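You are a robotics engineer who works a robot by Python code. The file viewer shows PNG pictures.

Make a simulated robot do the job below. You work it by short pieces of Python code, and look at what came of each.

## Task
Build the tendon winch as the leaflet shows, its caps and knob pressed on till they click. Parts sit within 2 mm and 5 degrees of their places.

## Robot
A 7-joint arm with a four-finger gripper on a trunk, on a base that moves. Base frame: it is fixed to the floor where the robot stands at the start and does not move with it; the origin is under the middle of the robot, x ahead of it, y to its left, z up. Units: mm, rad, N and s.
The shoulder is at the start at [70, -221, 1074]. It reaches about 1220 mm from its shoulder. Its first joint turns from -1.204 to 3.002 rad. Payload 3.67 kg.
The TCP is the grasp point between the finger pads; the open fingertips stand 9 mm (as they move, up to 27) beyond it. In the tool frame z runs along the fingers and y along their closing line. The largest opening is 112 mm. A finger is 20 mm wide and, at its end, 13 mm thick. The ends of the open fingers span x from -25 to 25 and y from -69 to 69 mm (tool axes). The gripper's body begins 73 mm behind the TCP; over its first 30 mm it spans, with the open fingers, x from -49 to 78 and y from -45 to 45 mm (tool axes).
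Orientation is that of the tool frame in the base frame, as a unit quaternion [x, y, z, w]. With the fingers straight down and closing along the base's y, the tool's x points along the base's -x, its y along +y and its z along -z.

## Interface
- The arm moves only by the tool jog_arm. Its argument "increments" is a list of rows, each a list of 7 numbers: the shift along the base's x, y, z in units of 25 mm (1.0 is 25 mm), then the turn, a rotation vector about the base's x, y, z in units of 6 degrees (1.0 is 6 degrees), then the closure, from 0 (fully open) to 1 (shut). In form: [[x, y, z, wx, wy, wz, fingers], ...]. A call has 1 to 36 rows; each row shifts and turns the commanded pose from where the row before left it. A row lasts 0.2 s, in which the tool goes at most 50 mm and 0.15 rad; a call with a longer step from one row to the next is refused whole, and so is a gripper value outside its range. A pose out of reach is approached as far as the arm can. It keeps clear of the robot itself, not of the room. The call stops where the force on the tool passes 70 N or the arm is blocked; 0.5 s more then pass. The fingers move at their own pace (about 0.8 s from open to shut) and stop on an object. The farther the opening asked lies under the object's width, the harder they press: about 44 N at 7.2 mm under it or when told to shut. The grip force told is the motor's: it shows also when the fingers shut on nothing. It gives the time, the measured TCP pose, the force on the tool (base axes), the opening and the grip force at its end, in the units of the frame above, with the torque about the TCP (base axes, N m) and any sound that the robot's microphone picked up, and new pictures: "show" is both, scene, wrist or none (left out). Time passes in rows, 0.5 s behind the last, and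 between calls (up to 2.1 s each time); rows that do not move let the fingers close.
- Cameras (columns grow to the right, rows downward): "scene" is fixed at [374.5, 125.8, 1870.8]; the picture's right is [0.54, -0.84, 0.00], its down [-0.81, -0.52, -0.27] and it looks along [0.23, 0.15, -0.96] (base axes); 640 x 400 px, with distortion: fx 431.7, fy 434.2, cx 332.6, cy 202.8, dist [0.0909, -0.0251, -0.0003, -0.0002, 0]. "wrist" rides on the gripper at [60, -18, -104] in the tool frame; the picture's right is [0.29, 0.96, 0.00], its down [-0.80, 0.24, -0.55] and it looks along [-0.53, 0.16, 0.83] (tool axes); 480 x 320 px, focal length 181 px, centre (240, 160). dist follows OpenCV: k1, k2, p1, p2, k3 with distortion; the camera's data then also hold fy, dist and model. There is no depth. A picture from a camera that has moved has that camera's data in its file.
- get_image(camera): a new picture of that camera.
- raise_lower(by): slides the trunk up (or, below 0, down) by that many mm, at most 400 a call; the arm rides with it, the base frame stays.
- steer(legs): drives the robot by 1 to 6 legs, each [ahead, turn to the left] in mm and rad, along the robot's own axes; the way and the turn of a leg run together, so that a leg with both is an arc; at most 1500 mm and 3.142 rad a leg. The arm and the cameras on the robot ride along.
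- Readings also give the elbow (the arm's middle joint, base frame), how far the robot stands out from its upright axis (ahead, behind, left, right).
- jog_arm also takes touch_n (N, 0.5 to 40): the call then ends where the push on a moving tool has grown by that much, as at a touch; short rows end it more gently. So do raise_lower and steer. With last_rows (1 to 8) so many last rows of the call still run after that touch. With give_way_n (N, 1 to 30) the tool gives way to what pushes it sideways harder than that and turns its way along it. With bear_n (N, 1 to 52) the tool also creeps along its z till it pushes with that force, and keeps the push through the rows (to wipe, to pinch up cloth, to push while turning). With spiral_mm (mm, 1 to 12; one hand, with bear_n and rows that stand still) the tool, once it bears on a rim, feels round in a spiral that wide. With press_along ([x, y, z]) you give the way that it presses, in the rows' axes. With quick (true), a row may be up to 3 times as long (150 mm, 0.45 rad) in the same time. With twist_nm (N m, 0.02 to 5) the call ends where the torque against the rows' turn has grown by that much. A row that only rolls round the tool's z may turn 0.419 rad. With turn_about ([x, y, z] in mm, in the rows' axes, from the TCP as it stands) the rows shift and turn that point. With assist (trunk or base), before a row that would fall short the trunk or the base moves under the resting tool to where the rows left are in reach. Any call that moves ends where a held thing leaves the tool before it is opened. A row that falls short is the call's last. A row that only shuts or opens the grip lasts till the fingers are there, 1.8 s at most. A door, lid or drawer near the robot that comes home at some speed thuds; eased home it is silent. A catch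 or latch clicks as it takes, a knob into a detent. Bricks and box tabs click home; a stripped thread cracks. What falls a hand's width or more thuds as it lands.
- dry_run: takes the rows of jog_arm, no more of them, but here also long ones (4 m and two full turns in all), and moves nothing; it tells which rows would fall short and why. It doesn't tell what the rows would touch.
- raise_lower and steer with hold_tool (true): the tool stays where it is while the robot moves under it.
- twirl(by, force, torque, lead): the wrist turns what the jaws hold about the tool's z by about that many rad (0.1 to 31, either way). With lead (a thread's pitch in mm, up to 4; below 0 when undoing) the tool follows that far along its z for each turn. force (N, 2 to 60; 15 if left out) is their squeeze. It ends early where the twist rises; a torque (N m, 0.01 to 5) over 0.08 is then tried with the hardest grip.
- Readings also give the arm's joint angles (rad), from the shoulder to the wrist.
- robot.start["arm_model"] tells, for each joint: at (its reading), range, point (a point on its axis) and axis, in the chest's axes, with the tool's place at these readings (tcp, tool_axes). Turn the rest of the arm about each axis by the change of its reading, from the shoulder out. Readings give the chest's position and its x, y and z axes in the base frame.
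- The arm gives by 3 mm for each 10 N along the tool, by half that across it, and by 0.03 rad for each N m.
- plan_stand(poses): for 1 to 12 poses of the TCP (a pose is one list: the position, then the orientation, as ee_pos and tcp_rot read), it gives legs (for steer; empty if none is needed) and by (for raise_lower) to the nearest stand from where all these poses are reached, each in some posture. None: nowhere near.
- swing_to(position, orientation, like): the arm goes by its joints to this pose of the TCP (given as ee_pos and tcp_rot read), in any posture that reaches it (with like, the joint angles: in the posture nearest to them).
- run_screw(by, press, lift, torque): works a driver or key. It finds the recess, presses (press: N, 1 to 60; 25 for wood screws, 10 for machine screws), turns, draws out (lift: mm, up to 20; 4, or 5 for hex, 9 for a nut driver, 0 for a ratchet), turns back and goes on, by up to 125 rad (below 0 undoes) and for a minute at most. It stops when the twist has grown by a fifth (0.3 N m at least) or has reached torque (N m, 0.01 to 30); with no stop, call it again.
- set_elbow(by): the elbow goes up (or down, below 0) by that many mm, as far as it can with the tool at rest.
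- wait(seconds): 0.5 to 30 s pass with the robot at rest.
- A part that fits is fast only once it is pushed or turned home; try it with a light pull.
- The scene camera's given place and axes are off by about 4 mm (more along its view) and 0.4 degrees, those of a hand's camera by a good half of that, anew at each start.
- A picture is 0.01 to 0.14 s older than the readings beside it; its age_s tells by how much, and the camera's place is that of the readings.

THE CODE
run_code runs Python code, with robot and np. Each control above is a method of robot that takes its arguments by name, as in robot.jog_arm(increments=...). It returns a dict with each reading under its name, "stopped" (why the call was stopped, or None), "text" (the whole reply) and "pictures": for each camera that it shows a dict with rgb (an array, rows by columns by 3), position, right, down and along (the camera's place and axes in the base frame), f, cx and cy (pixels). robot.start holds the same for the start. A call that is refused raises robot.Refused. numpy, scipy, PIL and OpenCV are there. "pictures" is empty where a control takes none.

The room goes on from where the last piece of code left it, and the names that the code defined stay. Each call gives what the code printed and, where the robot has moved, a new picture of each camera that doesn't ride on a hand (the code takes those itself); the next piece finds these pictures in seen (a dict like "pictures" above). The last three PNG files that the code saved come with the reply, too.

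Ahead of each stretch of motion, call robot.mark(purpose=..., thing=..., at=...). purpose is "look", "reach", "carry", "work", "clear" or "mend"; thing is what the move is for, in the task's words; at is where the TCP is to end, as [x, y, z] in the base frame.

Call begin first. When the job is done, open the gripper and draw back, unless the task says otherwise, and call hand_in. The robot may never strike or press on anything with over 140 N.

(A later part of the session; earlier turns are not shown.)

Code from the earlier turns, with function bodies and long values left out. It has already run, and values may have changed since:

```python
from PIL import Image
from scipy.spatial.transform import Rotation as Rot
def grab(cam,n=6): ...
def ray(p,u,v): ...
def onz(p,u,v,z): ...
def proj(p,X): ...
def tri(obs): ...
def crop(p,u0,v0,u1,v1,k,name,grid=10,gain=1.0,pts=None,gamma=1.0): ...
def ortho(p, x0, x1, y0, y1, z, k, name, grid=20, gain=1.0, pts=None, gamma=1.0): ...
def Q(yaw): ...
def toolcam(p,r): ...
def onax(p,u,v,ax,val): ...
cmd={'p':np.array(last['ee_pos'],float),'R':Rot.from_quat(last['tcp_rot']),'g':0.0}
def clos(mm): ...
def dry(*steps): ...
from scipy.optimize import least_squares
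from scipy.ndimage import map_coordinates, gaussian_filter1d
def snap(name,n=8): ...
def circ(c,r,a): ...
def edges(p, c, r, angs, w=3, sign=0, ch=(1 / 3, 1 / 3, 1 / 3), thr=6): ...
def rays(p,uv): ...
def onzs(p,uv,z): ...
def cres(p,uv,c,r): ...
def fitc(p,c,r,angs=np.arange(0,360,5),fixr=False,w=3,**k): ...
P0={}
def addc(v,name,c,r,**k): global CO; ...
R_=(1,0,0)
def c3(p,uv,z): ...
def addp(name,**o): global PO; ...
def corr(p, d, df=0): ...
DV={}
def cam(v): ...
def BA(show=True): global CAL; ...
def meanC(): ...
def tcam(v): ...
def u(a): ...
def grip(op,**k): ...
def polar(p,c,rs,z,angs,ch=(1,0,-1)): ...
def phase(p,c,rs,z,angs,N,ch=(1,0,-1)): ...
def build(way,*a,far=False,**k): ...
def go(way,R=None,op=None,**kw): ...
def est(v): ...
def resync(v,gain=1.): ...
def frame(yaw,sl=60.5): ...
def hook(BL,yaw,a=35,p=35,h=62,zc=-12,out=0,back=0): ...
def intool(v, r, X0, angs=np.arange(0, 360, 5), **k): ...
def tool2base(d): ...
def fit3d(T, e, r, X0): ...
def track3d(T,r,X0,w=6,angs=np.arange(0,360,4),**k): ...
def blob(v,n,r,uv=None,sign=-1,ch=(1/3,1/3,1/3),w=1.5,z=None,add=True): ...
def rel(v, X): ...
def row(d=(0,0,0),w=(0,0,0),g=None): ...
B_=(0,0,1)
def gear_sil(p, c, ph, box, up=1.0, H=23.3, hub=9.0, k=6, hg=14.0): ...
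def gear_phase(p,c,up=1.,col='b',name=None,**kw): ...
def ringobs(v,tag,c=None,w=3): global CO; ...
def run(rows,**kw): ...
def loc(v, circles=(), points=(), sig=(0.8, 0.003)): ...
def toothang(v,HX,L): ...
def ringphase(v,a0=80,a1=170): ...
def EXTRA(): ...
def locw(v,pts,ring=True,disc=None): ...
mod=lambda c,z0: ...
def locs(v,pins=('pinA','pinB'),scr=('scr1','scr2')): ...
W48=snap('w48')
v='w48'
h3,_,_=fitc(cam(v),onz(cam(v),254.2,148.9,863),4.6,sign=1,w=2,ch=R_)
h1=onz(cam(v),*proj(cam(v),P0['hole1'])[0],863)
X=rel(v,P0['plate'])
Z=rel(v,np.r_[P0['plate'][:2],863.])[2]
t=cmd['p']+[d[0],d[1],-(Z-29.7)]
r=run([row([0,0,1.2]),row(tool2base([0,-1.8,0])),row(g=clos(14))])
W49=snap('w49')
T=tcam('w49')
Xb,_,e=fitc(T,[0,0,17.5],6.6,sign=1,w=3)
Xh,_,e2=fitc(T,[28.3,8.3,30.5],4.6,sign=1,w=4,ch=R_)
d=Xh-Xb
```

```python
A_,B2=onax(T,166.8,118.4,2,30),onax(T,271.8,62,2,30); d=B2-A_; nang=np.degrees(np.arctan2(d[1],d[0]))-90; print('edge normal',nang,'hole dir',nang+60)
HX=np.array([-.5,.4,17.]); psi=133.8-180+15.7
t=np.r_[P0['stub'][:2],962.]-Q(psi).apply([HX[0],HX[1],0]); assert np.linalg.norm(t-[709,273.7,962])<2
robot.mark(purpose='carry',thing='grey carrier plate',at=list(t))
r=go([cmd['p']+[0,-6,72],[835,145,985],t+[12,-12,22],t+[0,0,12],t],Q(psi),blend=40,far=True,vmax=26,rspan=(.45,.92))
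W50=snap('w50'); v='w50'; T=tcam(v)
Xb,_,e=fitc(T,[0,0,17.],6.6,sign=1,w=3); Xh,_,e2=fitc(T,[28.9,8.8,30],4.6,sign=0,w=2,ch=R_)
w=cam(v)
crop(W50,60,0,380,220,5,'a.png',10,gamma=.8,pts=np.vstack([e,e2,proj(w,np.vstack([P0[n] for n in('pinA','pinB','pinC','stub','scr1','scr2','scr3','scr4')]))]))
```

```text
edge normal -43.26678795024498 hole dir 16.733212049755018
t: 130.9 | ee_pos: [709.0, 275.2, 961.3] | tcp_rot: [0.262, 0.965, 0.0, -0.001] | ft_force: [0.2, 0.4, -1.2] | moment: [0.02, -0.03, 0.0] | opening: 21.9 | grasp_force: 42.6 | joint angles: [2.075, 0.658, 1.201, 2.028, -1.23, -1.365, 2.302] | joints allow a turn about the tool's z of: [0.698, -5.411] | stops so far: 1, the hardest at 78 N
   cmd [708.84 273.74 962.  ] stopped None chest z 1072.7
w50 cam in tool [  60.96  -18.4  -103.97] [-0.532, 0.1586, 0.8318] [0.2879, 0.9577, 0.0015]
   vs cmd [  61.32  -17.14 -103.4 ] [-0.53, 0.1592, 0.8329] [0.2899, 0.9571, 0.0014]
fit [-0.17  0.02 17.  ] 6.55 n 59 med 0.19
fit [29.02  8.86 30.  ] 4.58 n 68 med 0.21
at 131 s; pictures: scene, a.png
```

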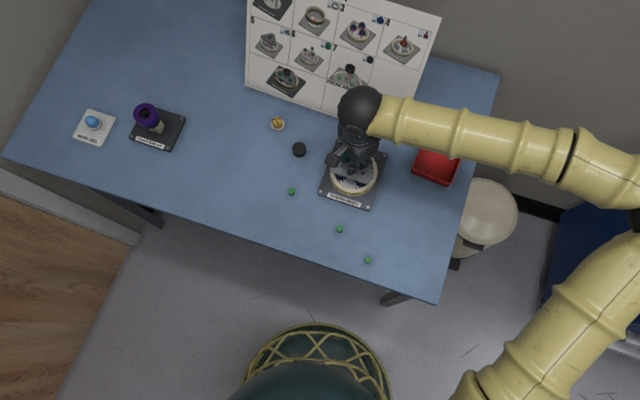

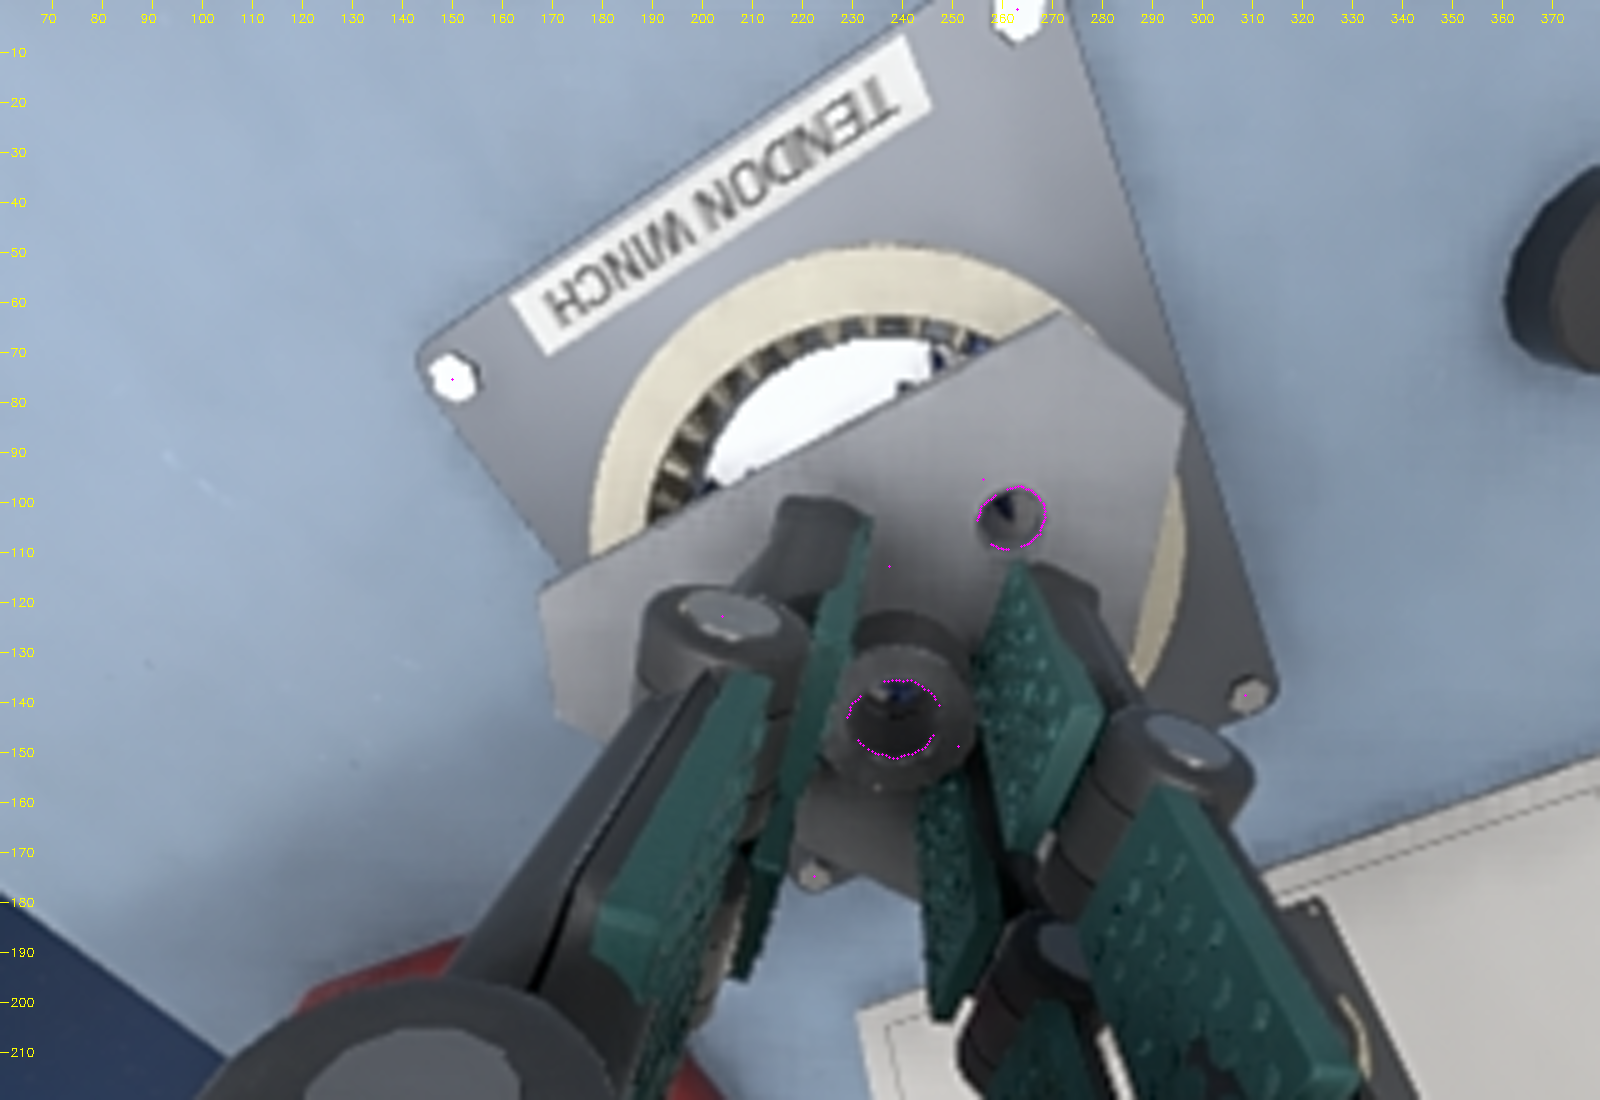

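```python
def lineang(T,a,b,z,ch=(1,0,-.6),n=25):
    a,b=np.array(a,float),np.array(b,float); g=T['rgb']@np.array(ch); t=(b-a)/np.linalg.norm(b-a); m=np.array([t[1],-t[0]]); s=np.arange(-3,3.01,.1); E=[]
    for f in np.linspace(.05,.95,n):
        X=a+f*(b-a)+s[:,None]*m; d=np.abs(gaussian_filter1d(map_coordinates(g,[X[:,1],X[:,0]],order=1),6,order=1,mode='nearest')); E.append(X[d.argmax()])
    P=onzs(T,np.array(E),z)[:,:2]; c=P.mean(0); d=np.linalg.svd(P-c)[2][0]; nn=np.array([d[1],-d[0]]); nn*=np.sign(nn@c)
    return np.degrees(np.arctan2(nn[1],nn[0])).round(2),(nn@c).round(2),((P-c)@nn).std().round(2)
T9=tcam('w49'); print(lineang(T9,(167,118.2),(271.7,61.8),30),lineang(T9,(296,82),(286,130),30),lineang(T9,(272,62),(296,81.5),30))
print(lineang(T,(167.5,117.8),(271.7,61.6),30,ch=(.3,.3,.3)))
locw(v,['scr1','scr3','scr4'],ring=False)
for n in('stub','pinA','pinB','pinC'): print(n,rel(v,np.r_[P0[n][:2],930]))
d=rel(v,P0['pinB'])-rel(v,np.r_[P0['stub'][:2],P0['pinB'][2]]); print('pin dir',np.degrees(np.arctan2(d[1],d[0])))
fitc(T,[0,0,17.],11.8,sign=0,w=2,thr=1.5);fitc(T9,[0,0,17.],11.8,sign=0,w=2,thr=1.5);
```

```text
(np.float64(-42.69), np.float64(36.56), np.float64(0.14)) (np.float64(76.75), np.float64(36.64), np.float64(0.18)) (np.float64(17.14), np.float64(54.54), np.float64(0.11))
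(np.float64(-43.34), np.float64(37.29), np.float64(0.54))
fit [655.45 198.96 869.04] 4.04 n 24 med 0.15
fit [764.   349.41 867.83] 3.96 n 24 med 0.12
fit [791.89 231.94 868.38] 3.93 n 24 med 0.11
loc w50 [-0.16 -0.16  0.62 -0.02 -0.1  -0.04] 1.7
stub [-0.96 -0.87 31.73]
pinA [ -8.26 -29.96  31.81]
pinB [27.94  7.36 31.7 ]
pinC [-22.46  20.18  31.68]
pin dir 15.89488060248109
fit [-0.52  0.38 17.  ] 12.17 n 55 med 0.24
fit [-0.72  0.47 17.  ] 11.83 n 64 med 0.17
at 131 s; pictures: none, as the robot has not moved
```

```python
d=tool2base([-.85,-1.1,0])*.65; d[2]=0; t=cmd['p']+d+[0,0,-17]
robot.mark(purpose='carry',thing='grey carrier plate',at=list(t))
r=go([cmd['p']+d+[0,0,-2],t],Rot.from_euler('z',1.0,degrees=True)*cmd['R'],vmax=3,touch_n=8,blend=1,rspan=(0,.5))
W51=snap('w51'); v='w51'; T=tcam(v)
locw(v,['scr1','scr3','scr4'],ring=False)
for n in('stub','pinA','pinB','pinC'): print(n,rel(v,np.r_[P0[n][:2],907.5]))
d=rel(v,P0['pinB'])-rel(v,np.r_[P0['stub'][:2],P0['pinB'][2]]); print('pin dir',np.degrees(np.arctan2(d[1],d[0])))
crop(W51,130,40,330,210,7,'a.png',10,gamma=.7)
```

```text
t: 133.1 | ee_pos: [709.3, 274.1, 944.3] | tcp_rot: [0.253, 0.967, -0.002, -0.001] | ft_force: [-0.1, 1.2, -0.7] | moment: [0.05, -0.02, 0.05] | opening: 21.9 | grasp_force: 42.6 | joint angles: [2.049, 0.661, 1.196, 2.035, -1.258, -1.351, 2.292] | joints allow a turn about the tool's z of: [0.698, -5.236] | stops so far: 1, the hardest at 78 N
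   cmd [708.95 272.85 945.  ] stopped None chest z 1072.9
w51 cam in tool [  59.49  -17.64 -103.37] [-0.5301, 0.1597, 0.8327] [0.2857, 0.9583, -0.0018]
   vs cmd [  59.65  -16.11 -102.8 ] [-0.5288, 0.1576, 0.8339] [0.2887, 0.9574, 0.0021]
fit [656.16 199.13 869.04] 4.01 n 24 med 0.19
fit [764.57 348.78 867.83] 4.03 n 24 med 0.1
fit [792.12 232.04 868.38] 3.87 n 24 med 0.09
loc w51 [-0.14 -0.39 -0.25  0.05 -0.09 -0.11] 1.1
stub [ 0.27 -0.7  37.06]
pinA [ -6.53 -29.91  37.17]
pinB [29.03  8.01 37.08]
pinC [-21.58  19.98  36.92]
pin dir 16.862758642301795
at 133 s; pictures: scene, a.png
```

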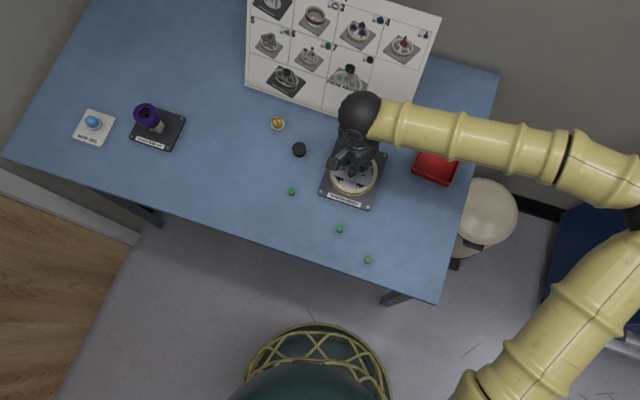

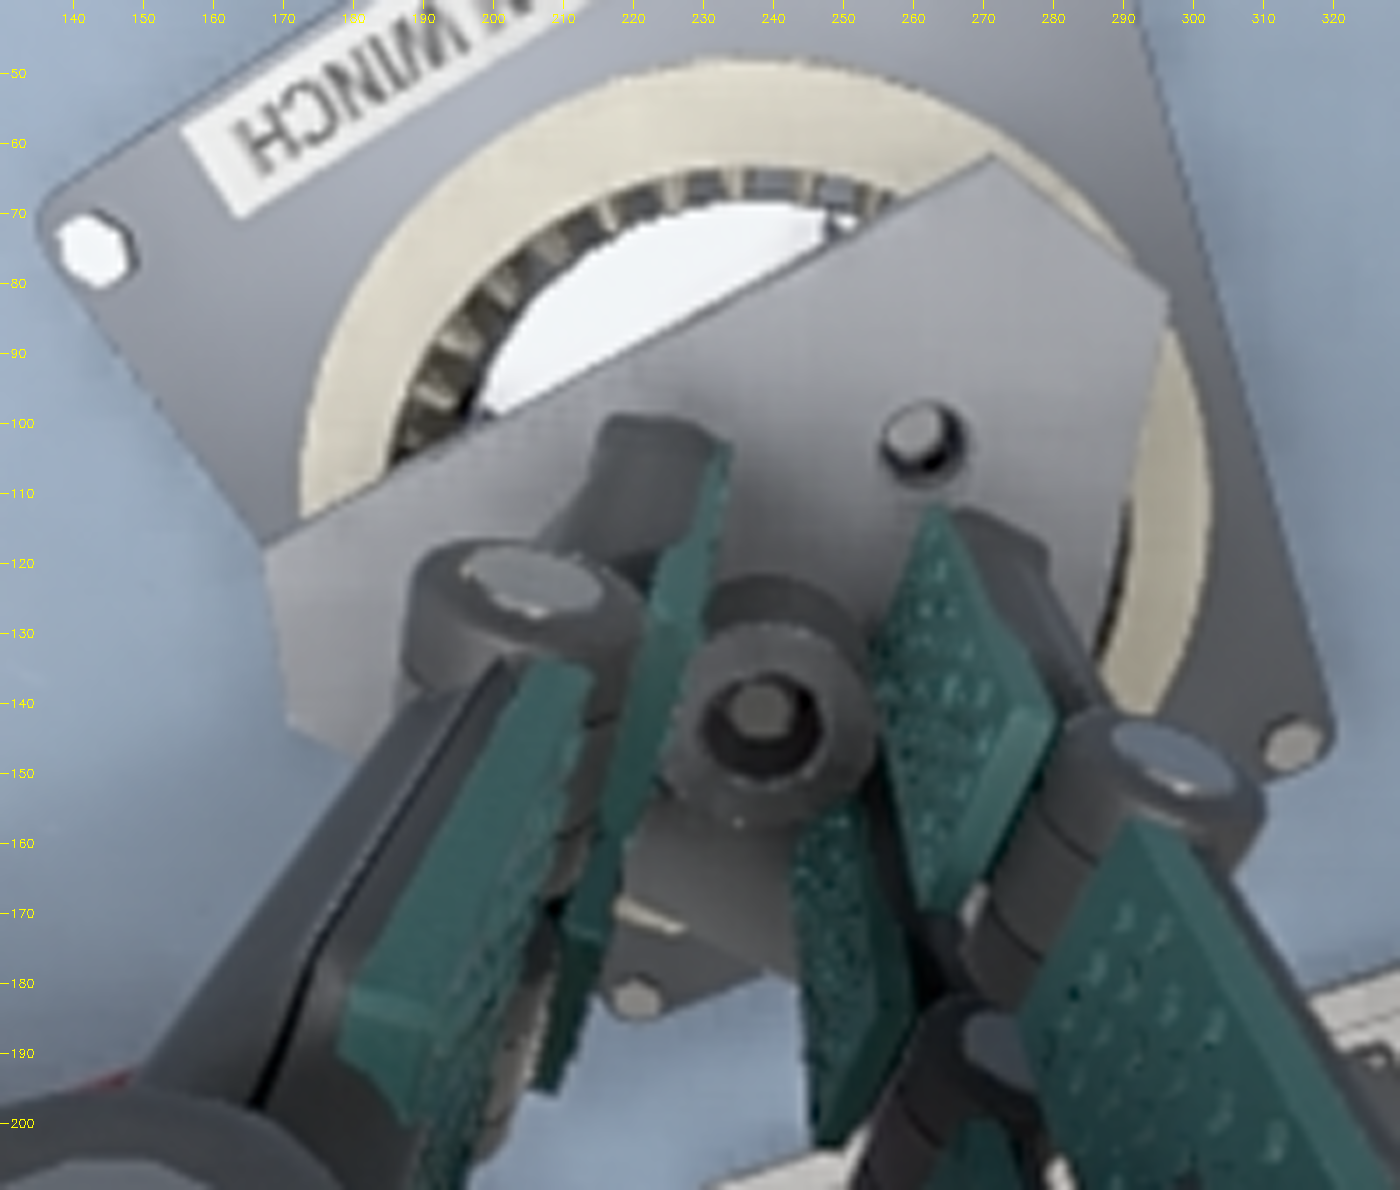

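```python
d=tool2base([.1,-.6,0]); d[2]=0; t=cmd['p']+d+[0,0,-7]
robot.mark(purpose='carry',thing='grey carrier plate',at=list(t))
r=run([row(d+[0,0,-.5])]+[row([0,0,-z]) for z in (1,1.2,1.2,1.2,1.1,.8)],touch_n=10)
W52=snap('w52'); v='w52'; T=tcam(v)
locw(v,['scr1','scr3','scr4'],ring=False)
for n in('stub','pinB'): print(n,rel(v,np.r_[P0[n][:2],907.5]))
crop(W52,130,40,330,210,6,'a.png',10,gamma=.7)
```

```text
t: 134.8 | ee_pos: [709.0, 274.2, 938.8] | tcp_rot: [0.252, 0.968, -0.001, -0.002] | ft_force: [-1.0, 1.2, -0.5] | moment: [0.03, 0.03, 0.04] | opening: 21.9 | grasp_force: 42.5 | joint angles: [2.046, 0.661, 1.187, 2.042, -1.267, -1.34, 2.295] | joints allow a turn about the tool's z of: [0.698, -5.236] | stops so far: 1, the hardest at 78 N
   cmd [708.57 272.37 938.  ] stopped None chest z 1072.9
w52 cam in tool [  58.82  -19.67 -101.35] [-0.5315, 0.1594, 0.8319] [0.2865, 0.9581, -0.0005]
   vs cmd [  58.89  -17.89 -102.4 ] [-0.5278, 0.1598, 0.8341] [0.2917, 0.9565, 0.0014]
fit [656.53 198.31 869.04] 3.93 n 24 med 0.16
fit [763.97 347.75 867.83] 4.03 n 24 med 0.16
fit [791.84 231.22 868.38] 3.81 n 23 med 0.24
loc w52 [ 0.41 -0.42 -0.87  0.04  0.01  0.11] 2.7
stub [ 0.22  0.78 30.16]
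pinB [28.96  9.55 30.24]
at 135 s; pictures: scene, a.png
```

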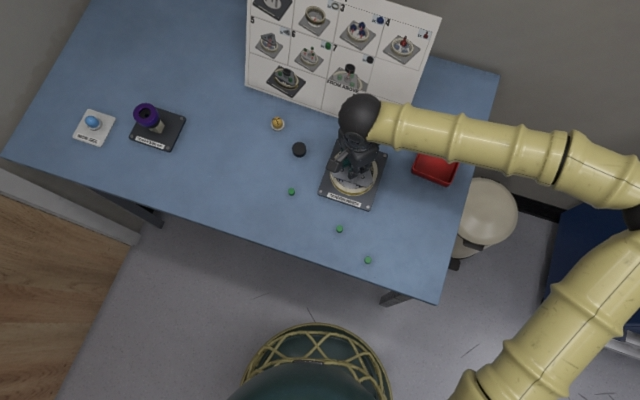

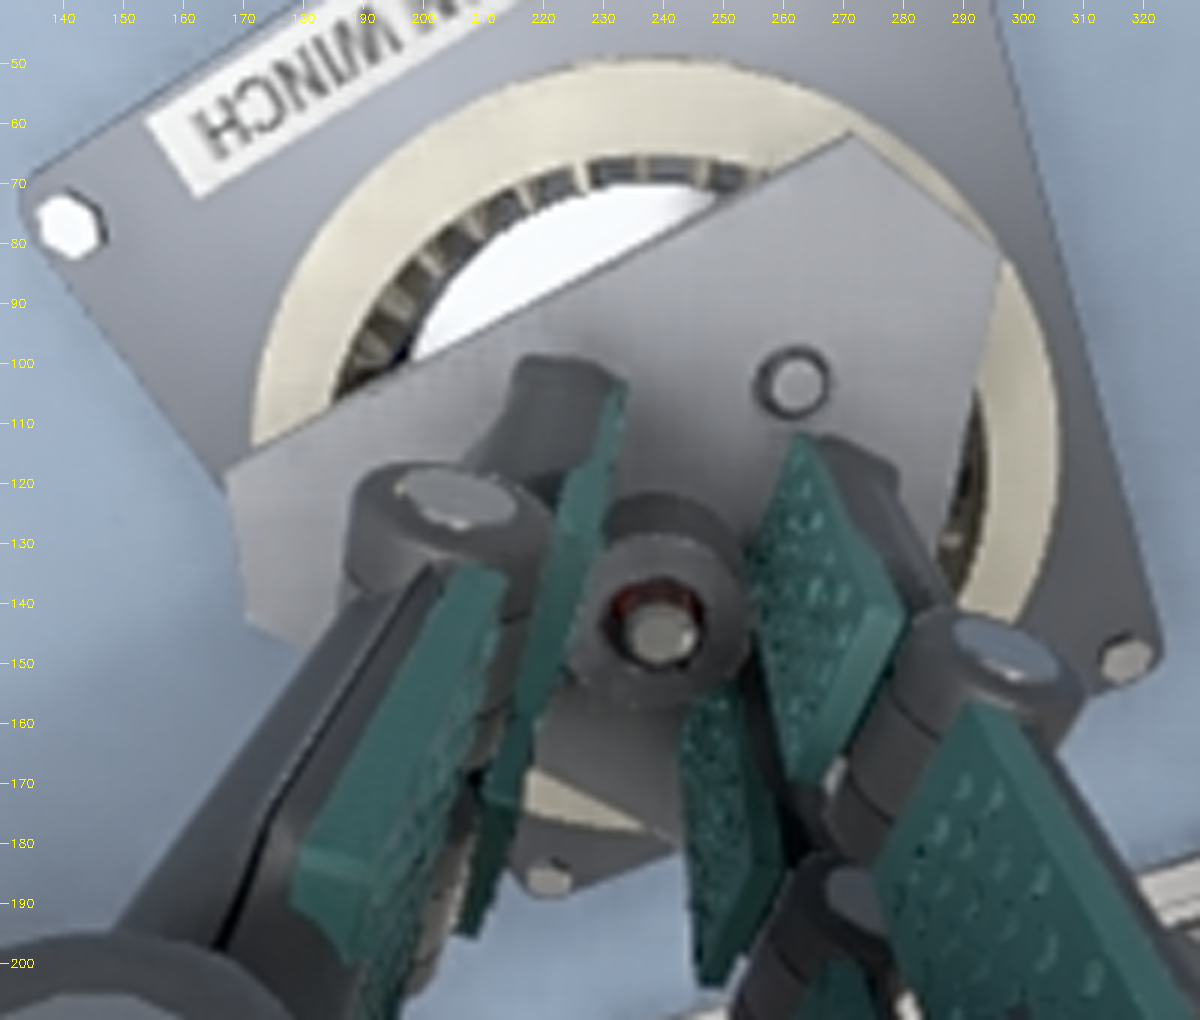

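```python
robot.mark(purpose='clear',thing='grey carrier plate',at=list(cmd['p']+[0,0,30]))
grip(32)
W53=snap('w53'); v='w53'; locw(v,['scr1','scr3','scr4'],ring=False); w=cam(v)
def outline(z):
    c=np.r_[P0['stub'][:2],z]; K=[c+54.3*u(a)+s*11.0*u(a+90) for a in (13.8,133.8,253.8) for s in (-1,1)]
    return np.vstack([np.linspace(K[i],K[(i+1)%6],8) for i in range(6)]+[circ(c+[0,0,13],12,np.arange(0,360,20))])
crop(W53,130,40,330,210,7,'a.png',10,gamma=.7,pts=proj(w,outline(895.7)))
```

```text
t: 135.6 | ee_pos: [709.4, 273.8, 938.6] | tcp_rot: [0.252, 0.968, -0.001, -0.002] | ft_force: [0.3, -0.5, 0.6] | mean force: [-0.17, 0.11, 0.09] | moment: [0.02, 0.03, 0.03] | opening: 31.5 | grasp_force: 0.1 | joint angles: [2.046, 0.663, 1.187, 2.042, -1.267, -1.34, 2.293] | joints allow a turn about the tool's z of: [0.698, -5.236] | stops so far: 1, the hardest at 78 N
   cmd [708.57 272.37 938.  ] stopped None chest z 1072.9
w53 cam in tool [  60.2   -19.87 -102.04] [-0.5299, 0.1589, 0.8331] [0.2875, 0.9578, 0.0]
   vs cmd [  59.72  -18.25 -102.9 ] [-0.5262, 0.1594, 0.8353] [0.2928, 0.9562, 0.0019]
fit [654.92 198.4  869.04] 3.97 n 24 med 0.1
fit [762.36 348.87 867.83] 3.54 n 24 med 0.15
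fit [790.55 231.95 868.38] 4.1 n 24 med 0.21
loc w53 [ 0.24  0.31  0.5  -0.23 -0.08  0.27] 3.0
at 136 s; pictures: scene, a.png
```

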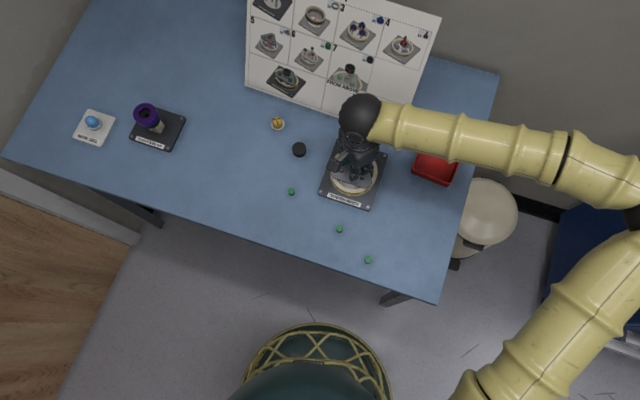

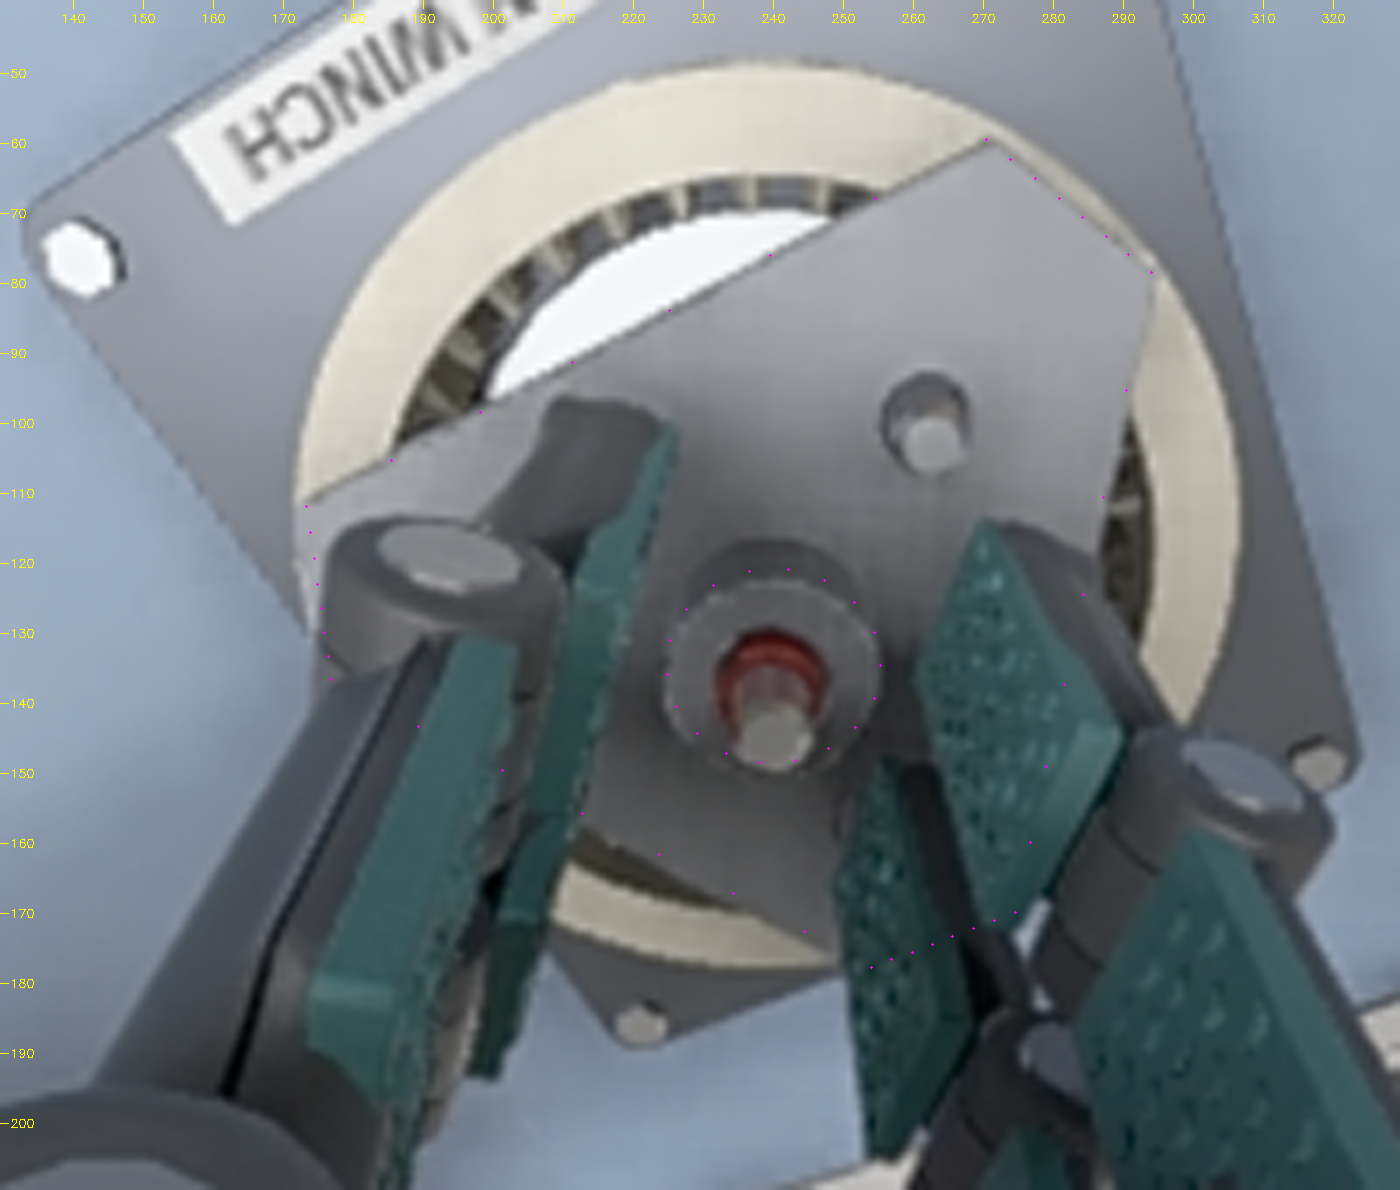

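```python
for z in (895.7,897,898): 
    q=dict(w); q['position']=w['position']-np.r_[P0['stub'][:2],0]
    print(z,lineang(q,(200,96.2),(245,72.7),z,ch=(.3,.3,.3)),lineang(q,(290.5,99),(286.5,116),z,ch=(.3,.3,.3)),lineang(q,(213,157.5),(234,168),z,ch=(.3,.3,.3)))
psi=-28.; t=np.r_[P0['cap3'][:2],906.]-Q(psi).apply([-16,0,0]); assert np.linalg.norm(t-[575,383,906])<3
robot.mark(purpose='reach',thing='first green cap',at=list(t))
go([cmd['p']+[0,0,34],t+[25,-15,50],t],Q(psi),28,blend=25,vmax=30)
W54=snap('w54'); v='w54'; resync(v,.6)
crop(W54,40,40,340,240,5,'a.png',10,gamma=.7,pts=proj(cam(v),circ(P0['cap3'],8,np.arange(0,360,20))))
```

```text
895.7 (np.float64(-166.55), np.float64(37.12), np.float64(0.08)) (np.float64(67.54), np.float64(35.18), np.float64(0.47)) (np.float64(-49.72), np.float64(38.42), np.float64(0.53))
897 (np.float64(-166.55), np.float64(37.29), np.float64(0.08)) (np.float64(67.54), np.float64(34.75), np.float64(0.47)) (np.float64(-49.72), np.float64(37.61), np.float64(0.53))
898 (np.float64(-166.55), np.float64(37.43), np.float64(0.08)) (np.float64(67.54), np.float64(34.43), np.float64(0.47)) (np.float64(-49.72), np.float64(36.99), np.float64(0.52))
t: 138.6 | ee_pos: [575.2, 384.0, 905.1] | tcp_rot: [0.24, 0.971, -0.003, 0.0] | ft_force: [0.2, -0.4, -0.5] | moment: [-0.02, 0.01, -0.02] | opening: 28.4 | grasp_force: 0.0 | joint angles: [2.004, 0.354, 1.232, 2.035, -1.269, -1.246, 2.559] | joints allow a turn about the tool's z of: [1.396, -5.585] | stops so far: 1, the hardest at 78 N
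   cmd [574.93 383.07 906.  ] stopped None chest z 1072.6
w54 cam in tool [  62.02  -18.18 -101.99] [-0.5313, 0.1595, 0.8321] [0.2855, 0.9584, -0.0014]
   vs cmd [  62.29  -16.89 -101.1 ] [-0.5318, 0.1568, 0.8322] [0.2893, 0.9572, 0.0046]
resync [-0.21  1.51 -1.39] [-0.3   0.06  0.15]
at 139 s; pictures: scene, a.png
```

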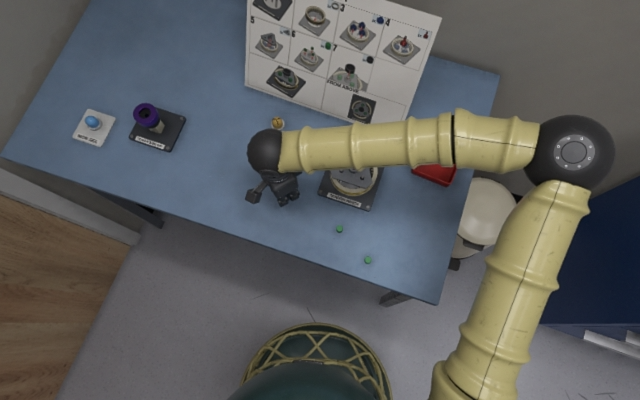

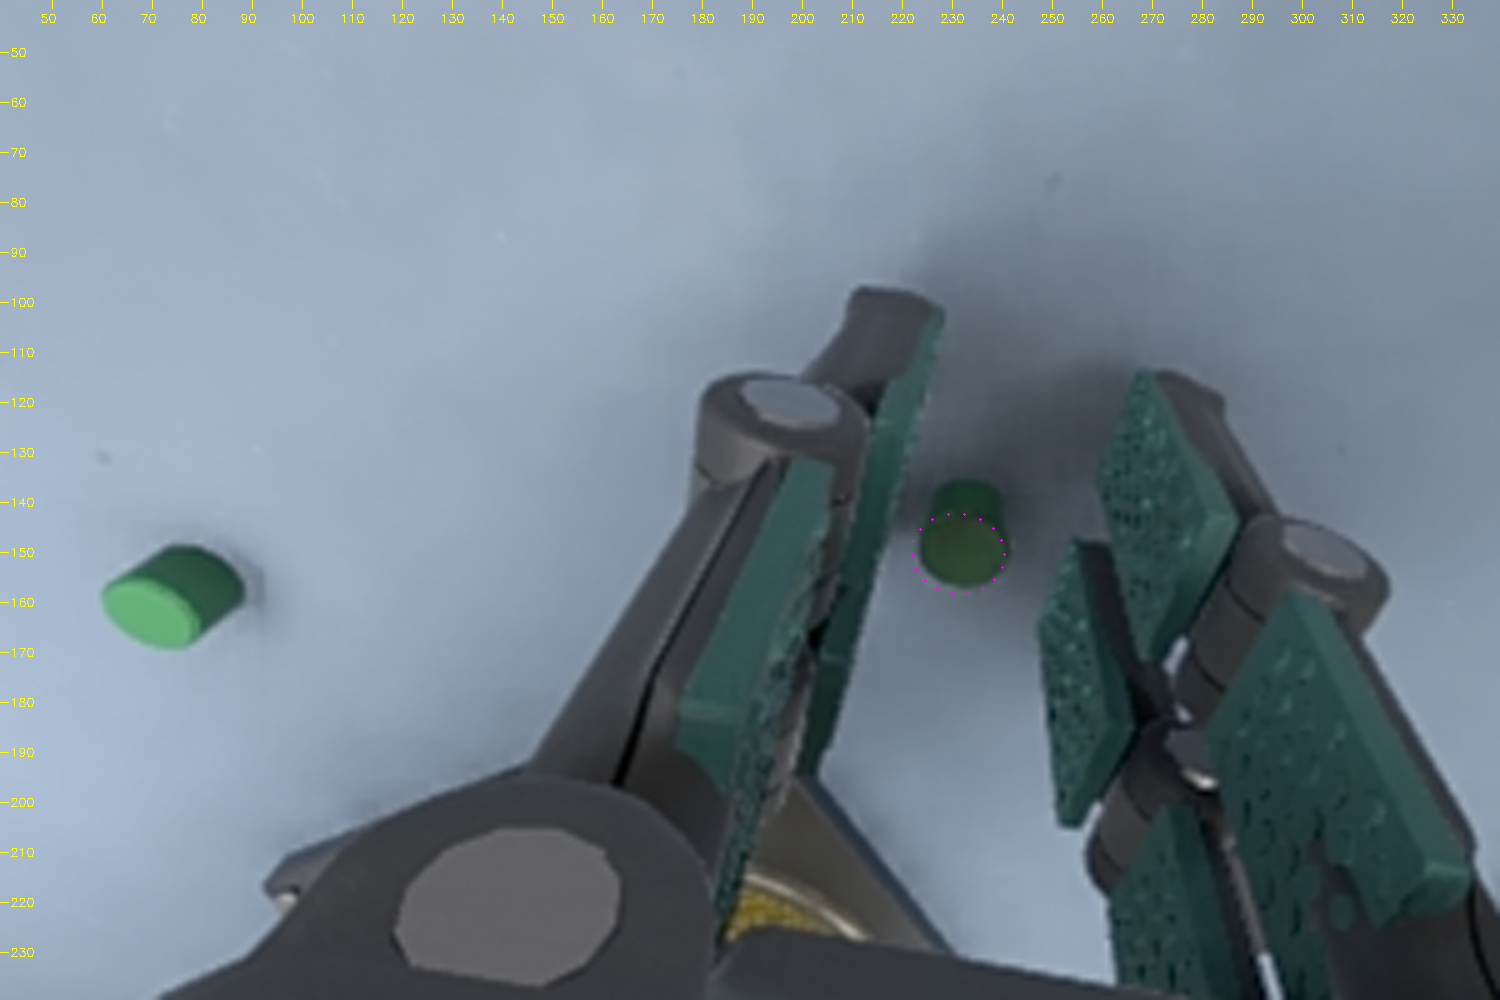

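```python
G_=(0,1,-1)
def cyl(p,c,r,h,up=1.,ch=B_,sign=1,w=2.5,fixr=True,half=75,thr=4):
    # silhouette arcs of an upright cylinder: c top centre (z kept); fits x,y,height(,r)
    x=np.array([c[0],c[1],h,r],float)
    for ww in (w,1.5,1.2):
        d=x[:2]-p['position'][:2]; a=np.degrees(np.arctan2(d[1],d[0])); A=np.arange(-half,half+1,6)
        e1=edges(p,[x[0],x[1],c[2]],x[3],a+A,w=ww,sign=sign,ch=ch,thr=thr); e2=edges(p,[x[0],x[1],c[2]-up*x[2]],x[3],a+180+A,w=ww,sign=sign,ch=ch,thr=thr)
        s=least_squares(lambda x:np.r_[cres(p,e1,[x[0],x[1],c[2]],x[3]),cres(p,e2,[x[0],x[1],c[2]-up*x[2]],x[3]),(x[3]-r)*(20 if fixr else .01),(x[2]-h)*.01],x,loss='cauchy',f_scale=.3); x=s.x
    print('cyl',x,len(e1),len(e2),np.median(np.abs(s.fun)).round(2)); return x,np.vstack([e1,e2])
for vv,n in [('w54','cap3'),('w21','cap3'),('w5','cap3'),('w35','cap3'),('w38','cap3'),('w54','cap2'),('w38','cap2')]:
    x,e=cyl(cam(vv),np.r_[P0[n][:2],870.],8,11,fixr=False); addp(n,**{vv:proj(cam(vv),np.r_[x[:2],870.])[0]})
MC=meanC(); BA(False); print(P0['cap3'],P0['cap2'],DV[v]); X=rel(v,P0['cap3']); print(X)
```

```text
cyl [588.64 376.66  12.22   7.74] 26 26 0.12
cyl [589.93 375.81  11.81   7.86] 26 26 0.09
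cyl [589.35 375.9   11.76   7.96] 26 26 0.1
cyl [588.81 376.07  11.54   8.07] 26 26 0.1
cyl [589.21 378.83  13.33   7.37] 26 26 0.09
cyl [573.72 229.    12.33   7.78] 26 26 0.06
cyl [574.54 228.76  11.64   8.06] 26 26 0.1
[589.05 375.95 870.57] [574.47 227.94 870.01] [-0.45  0.5   0.15 -0.08 -0.05 -0.02]
[-16.57  -0.71  33.83]
at 139 s; pictures: none, as the robot has not moved
```

```python
assert abs(X[0]+16)<2.5 and abs(X[1])<2.5
d=tool2base([0,X[1]-.1,0])*.6; t=cmd['p']+[d[0],d[1],-(X[2]-19.8)]
robot.mark(purpose='reach',thing='first green cap',at=list(t))
r=go([t],Q(psi),vmax=7,touch_n=4)
W55a=snap('w55a'); T=tcam('w55a'); x0,e=cyl(T,[-16.5,0,19.8],7.9,12,up=-1)
if not r['stopped']: grip(6)
W55=snap('w55')
capmod=lambda c,z: np.vstack([circ([c[0],c[1],z+dz],7.9,np.arange(0,360,10)) for dz in (0,12)])
a=crop(W55a,205,130,265,190,12,None,10,gamma=.6,pts=proj(T,capmod(x0,19.8))); b_=crop(W55,205,130,265,190,12,None,10,gamma=.6,pts=proj(T,capmod([x0[0],.1],19.8))); Image.fromarray(np.hstack([a,b_])).save('a.png')
```

```text
t: 139.7 | ee_pos: [575.0, 384.2, 892.9] | tcp_rot: [0.24, 0.971, -0.003, 0.0] | ft_force: [0.9, -1.3, -0.3] | moment: [0.0, -0.03, 0.0] | opening: 28.4 | grasp_force: 0.1 | joint angles: [1.995, 0.349, 1.213, 2.037, -1.286, -1.229, 2.562] | joints allow a turn about the tool's z of: [1.222, -5.585] | stops so far: 1, the hardest at 78 N
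   cmd [574.57 383.55 891.14] stopped None chest z 1072.6
w55a cam in tool [  58.88  -18.56 -100.98] [-0.5311, 0.1596, 0.8322] [0.2859, 0.9583, -0.0014]
   vs cmd [  58.88  -17.43 -102.76] [-0.5317, 0.1569, 0.8323] [0.2897, 0.9571, 0.0046]
cyl [-14.47  -0.97  11.4    7.9 ] 26 18 0.11
t: 140.5 | ee_pos: [576.7, 384.0, 891.6] | tcp_rot: [0.24, 0.971, 0.001, -0.002] | ft_force: [-0.1, 0.4, -0.3] | mean force: [-0.43, -0.01, -0.07] | moment: [-0.02, 0.01, 0.03] | opening: 15.9 | grasp_force: 43.7 | joint angles: [1.993, 0.353, 1.215, 2.039, -1.288, -1.222, 2.56] | joints allow a turn about the tool's z of: [1.222, -5.585] | stops so far: 1, the hardest at 78 N
   cmd [574.57 383.55 891.14] stopped None chest z 1072.6
w55 cam in tool [  61.29  -18.71 -101.65] [-0.5285, 0.157, 0.8344] [0.2873, 0.9578, 0.0019]
   vs cmd [  59.1   -17.66 -102.36] [-0.5242, 0.1599, 0.8365] [0.2912, 0.9566, -0.0003]
at 141 s; pictures: scene, a.png
```

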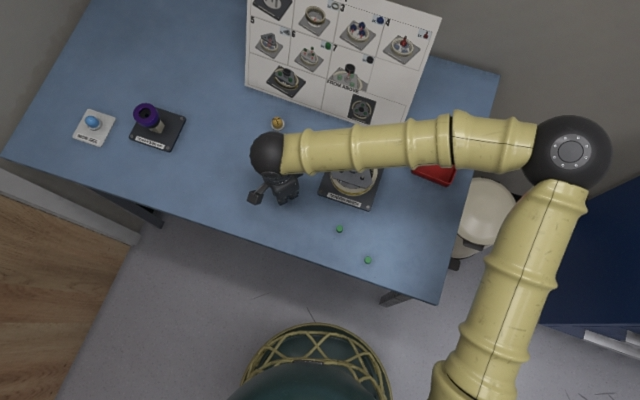

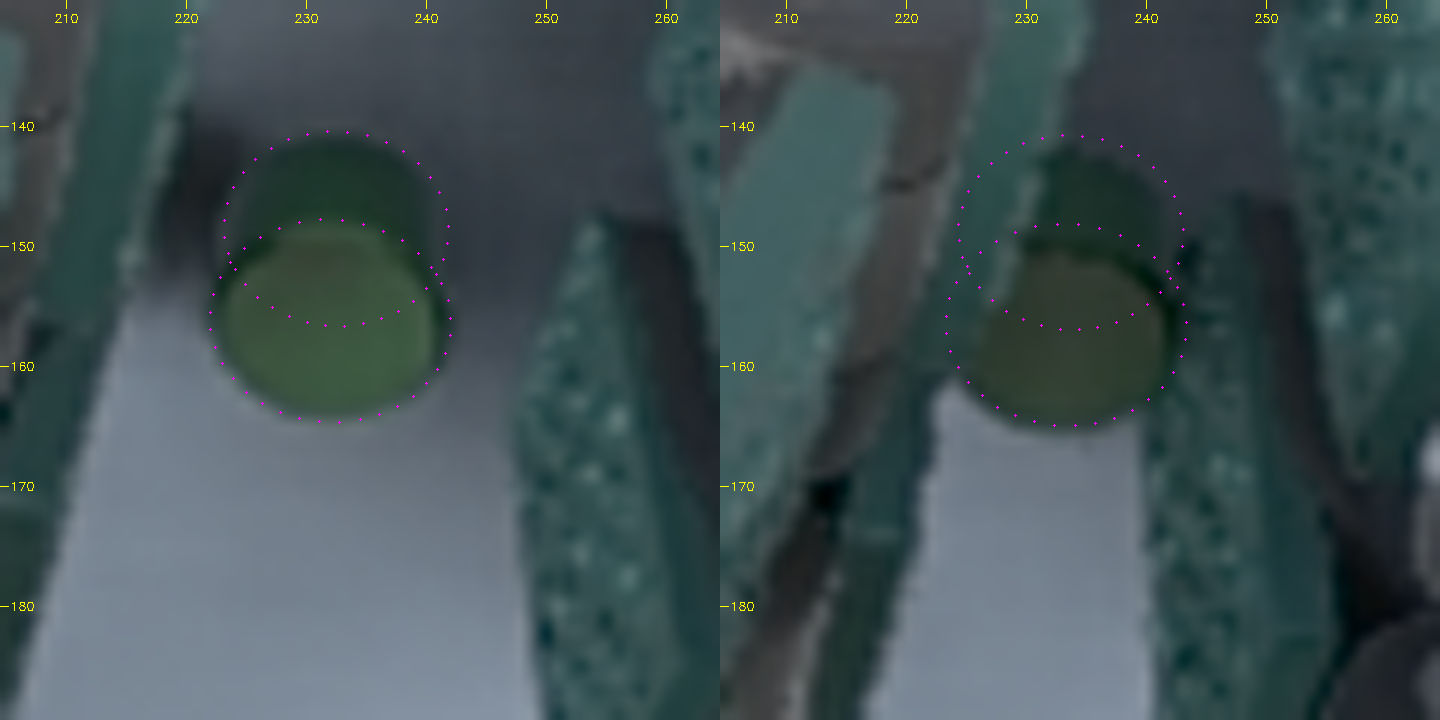

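```python
def heldcap(v,x0,z,y=.1):
    T=tcam(v); x=np.array([x0,y])
    for ww in (2,1.2):
        e1=edges(T,[x[0],x[1],z],7.9,np.arange(135,200,4),w=ww,sign=-1,ch=(-.3,1,-.7),thr=1.5); e2=edges(T,[x[0],x[1],z+11.6],7.9,np.arange(-10,55,4),w=ww,sign=-1,ch=(-.3,1,-.7),thr=1.5)
        s=least_squares(lambda x:np.r_[cres(T,e1,[x[0],x[1],z],7.9),cres(T,e2,[x[0],x[1],z+11.6],7.9)],x,loss='soft_l1',f_scale=.3); x=s.x
    print('held cap',x,len(e1),len(e2),s.fun[:len(e1)].mean().round(2),s.fun[len(e1):].mean().round(2)); return np.r_[x,z],np.vstack([e1,e2])
HX,e=heldcap('w55',-15.8,20.6); assert abs(HX[0]+15.8)<1 and abs(HX[1])<1
t=np.r_[P0['pinB'][:2],943.5]-Q(psi).apply([HX[0],HX[1],0]); assert np.linalg.norm(t-[675,303,943.5])<2
robot.mark(purpose='carry',thing='first green cap',at=list(t))
go([cmd['p']+[0,0,45],t+[-18,14,18],t+[0,0,10],t],Q(psi),blend=25,vmax=26)
W56=snap('w56'); v='w56'; heldcap(v,HX[0],20.6)
w=cam(v)
crop(W56,90,20,350,220,6,'a.png',10,gamma=.8,pts=proj(w,np.vstack([P0[n] for n in('pinA','pinB','pinC','scr1','scr2','scr3','scr4')]+[outline(897)])))
```

```text
held cap [-15.78  -0.37] 17 17 -0.06 -0.09
t: 143.0 | ee_pos: [677.4, 303.5, 944.2] | tcp_rot: [0.24, 0.971, 0.0, -0.002] | ft_force: [0.3, 0.4, -0.3] | moment: [0.0, 0.0, -0.05] | opening: 15.9 | grasp_force: 43.2 | joint angles: [2.044, 0.592, 1.215, 2.04, -1.248, -1.33, 2.335] | joints allow a turn about the tool's z of: [0.698, -5.411] | stops so far: 1, the hardest at 78 N
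   cmd [675.   303.35 943.5 ] stopped None chest z 1072.9
w56 cam in tool [  59.84  -17.72 -103.25] [-0.529, 0.1578, 0.8337] [0.2866, 0.9581, 0.0004]
   vs cmd [  57.32  -16.6  -104.2 ] [-0.5251, 0.1592, 0.8359] [0.2905, 0.957, 0.0002]
held cap [-15.88  -0.14] 17 17 0.15 0.06
at 143 s; pictures: scene, a.png
```

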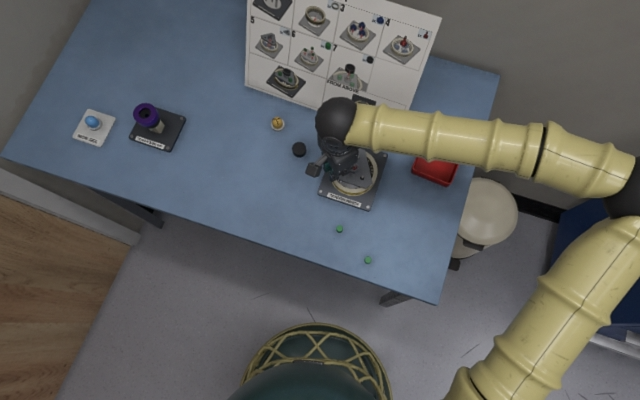

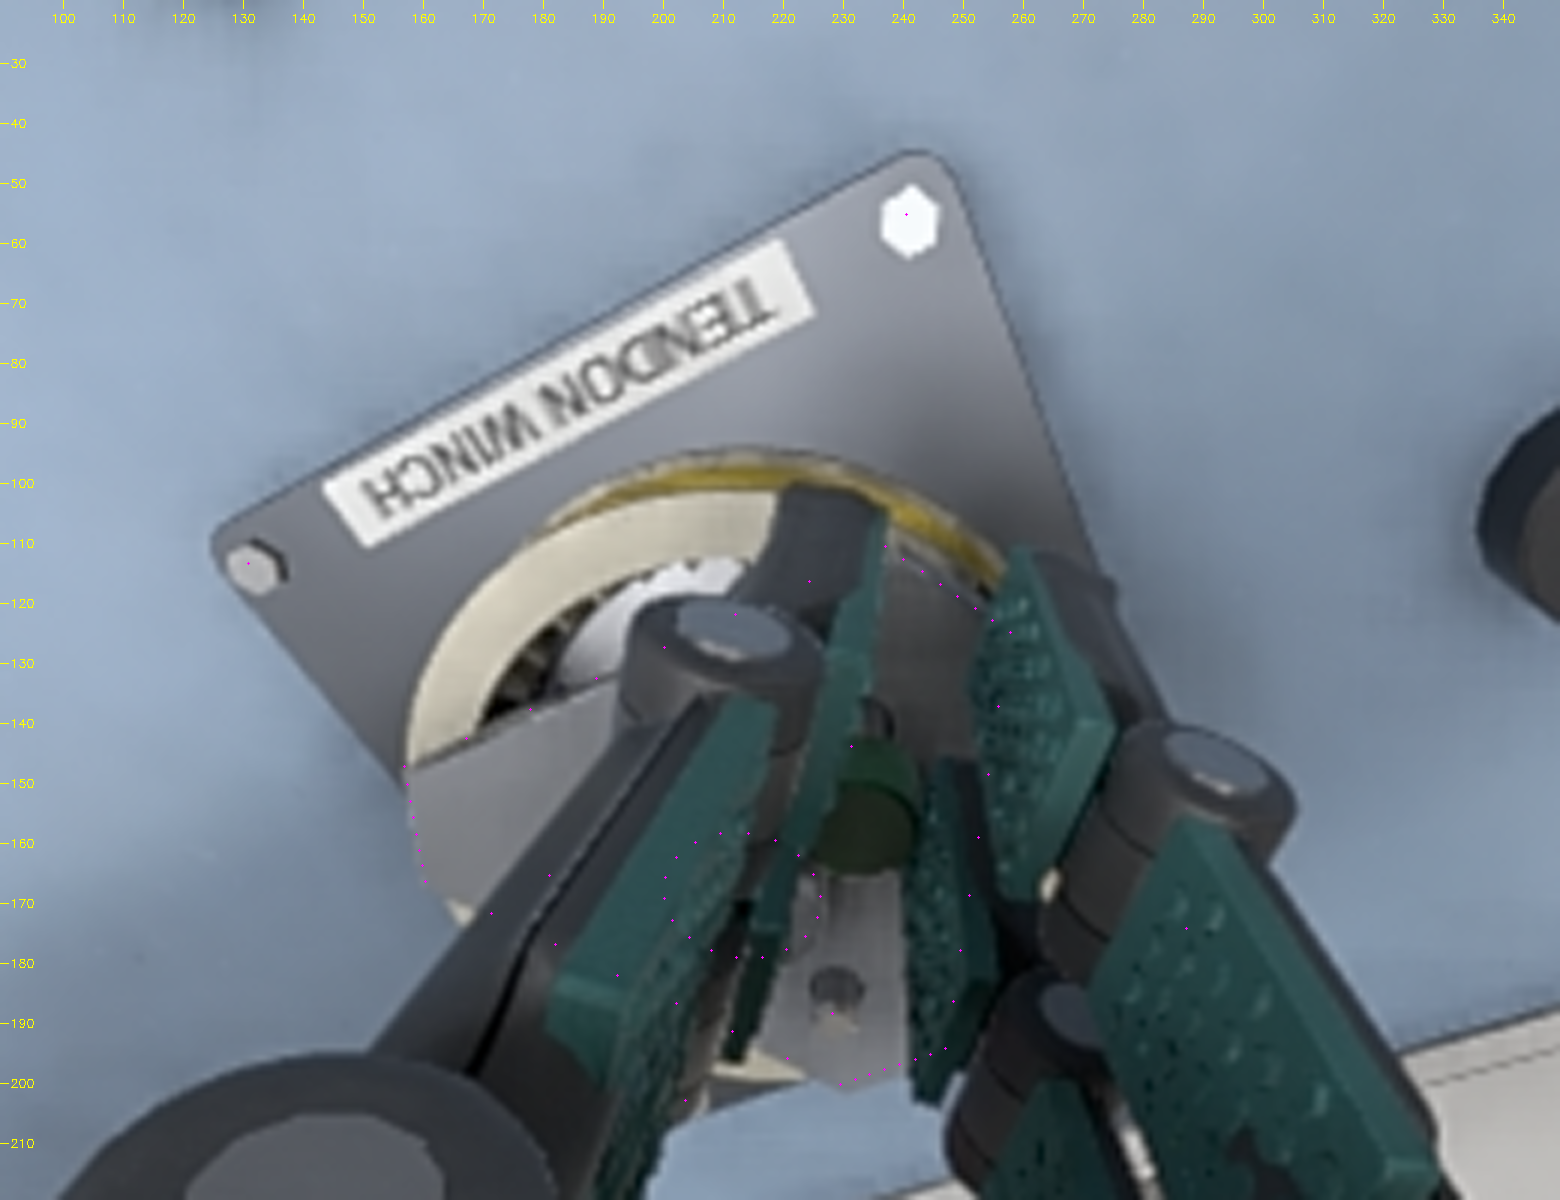

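```python
C,P=locw(v,['scr1','scr2'],ring=False); P.append((P0['pinC'],np.array([229,189.6]))); loc(v,C,P)
X=rel(v,P0['pinB']); print('pinB in tool',X); HX=np.array([-15.85,-.15,20.6]); assert np.abs(X[:2]-HX[:2]).max()<3
d=tool2base([X[0]-HX[0],X[1]-HX[1],0])*.75; d[2]=0; t=cmd['p']+d+[0,0,-(X[2]-32.4+10.5)]; print(d,t)
robot.mark(purpose='work',thing='first green cap',at=list(t))
r=go([cmd['p']+d+[0,0,-.8],t],vmax=2,touch_n=9,blend=.5)
W57=snap('w57'); v='w57'; heldcap(v,HX[0],20.6)
locw(v,['scr1','scr2'],ring=False); print('pinB in tool',rel(v,P0['pinB']))
crop(W57,190,100,290,210,9,'a.png',10,gamma=.6)
```

```text
fit [656.73 198.86 868.58] 3.89 n 24 med 0.1
fit [628.12 315.99 868.57] 3.98 n 24 med 0.15
loc w56 [-0.34 -0.67 -0.16  0.17 -0.08  0.02] 0.7
loc w56 [-0.45 -0.73 -0.01  0.18 -0.09  0.08] 1.0
pinB in tool [-14.07  -1.59  37.27]
[-1.68 -0.33  0.  ] [673.32 303.02 928.13]
t: 146.1 | ee_pos: [673.8, 302.6, 933.9] | tcp_rot: [0.24, 0.971, 0.001, -0.001] | ft_force: [-0.2, -1.0, -1.1] | moment: [-0.04, 0.09, -0.07] | opening: 15.9 | grasp_force: 43.7 | joint angles: [2.042, 0.586, 1.197, 2.051, -1.26, -1.311, 2.347] | joints allow a turn about the tool's z of: [1.745, -5.411] | heard: snap | stops so far: 1, the hardest at 78 N | stopped in row 13: the force on the tool changed by as much as was asked; the commanded pose now lies on the row's line, as far along as the tool got
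   cmd [673.32 303.02 928.13] stopped stopped in row 13: the force on the tool changed by as much as was asked; the commanded pose now lies on the row's line, as far along as the tool got chest z 1072.8
   cmd on line [673.32 303.02 933.91]
w57 cam in tool [  58.82  -18.03 -101.68] [-0.5293, 0.1557, 0.8339] [0.2852, 0.9585, 0.0021]
   vs cmd [  57.88  -18.56 -101.79] [-0.5267, 0.1591, 0.835] [0.2891, 0.9573, 0.0]
held cap [-15.9   -0.38] 17 17 -0.03 -0.03
fit [656.47 197.97 868.58] 3.86 n 24 med 0.09
fit [628.11 314.71 868.57] 3.99 n 24 med 0.1
loc w57 [ 0.55 -0.63 -0.64  0.17  0.08  0.03] 1.2
pinB in tool [-16.29   0.3   25.98]
at 146 s; pictures: scene, a.png
```

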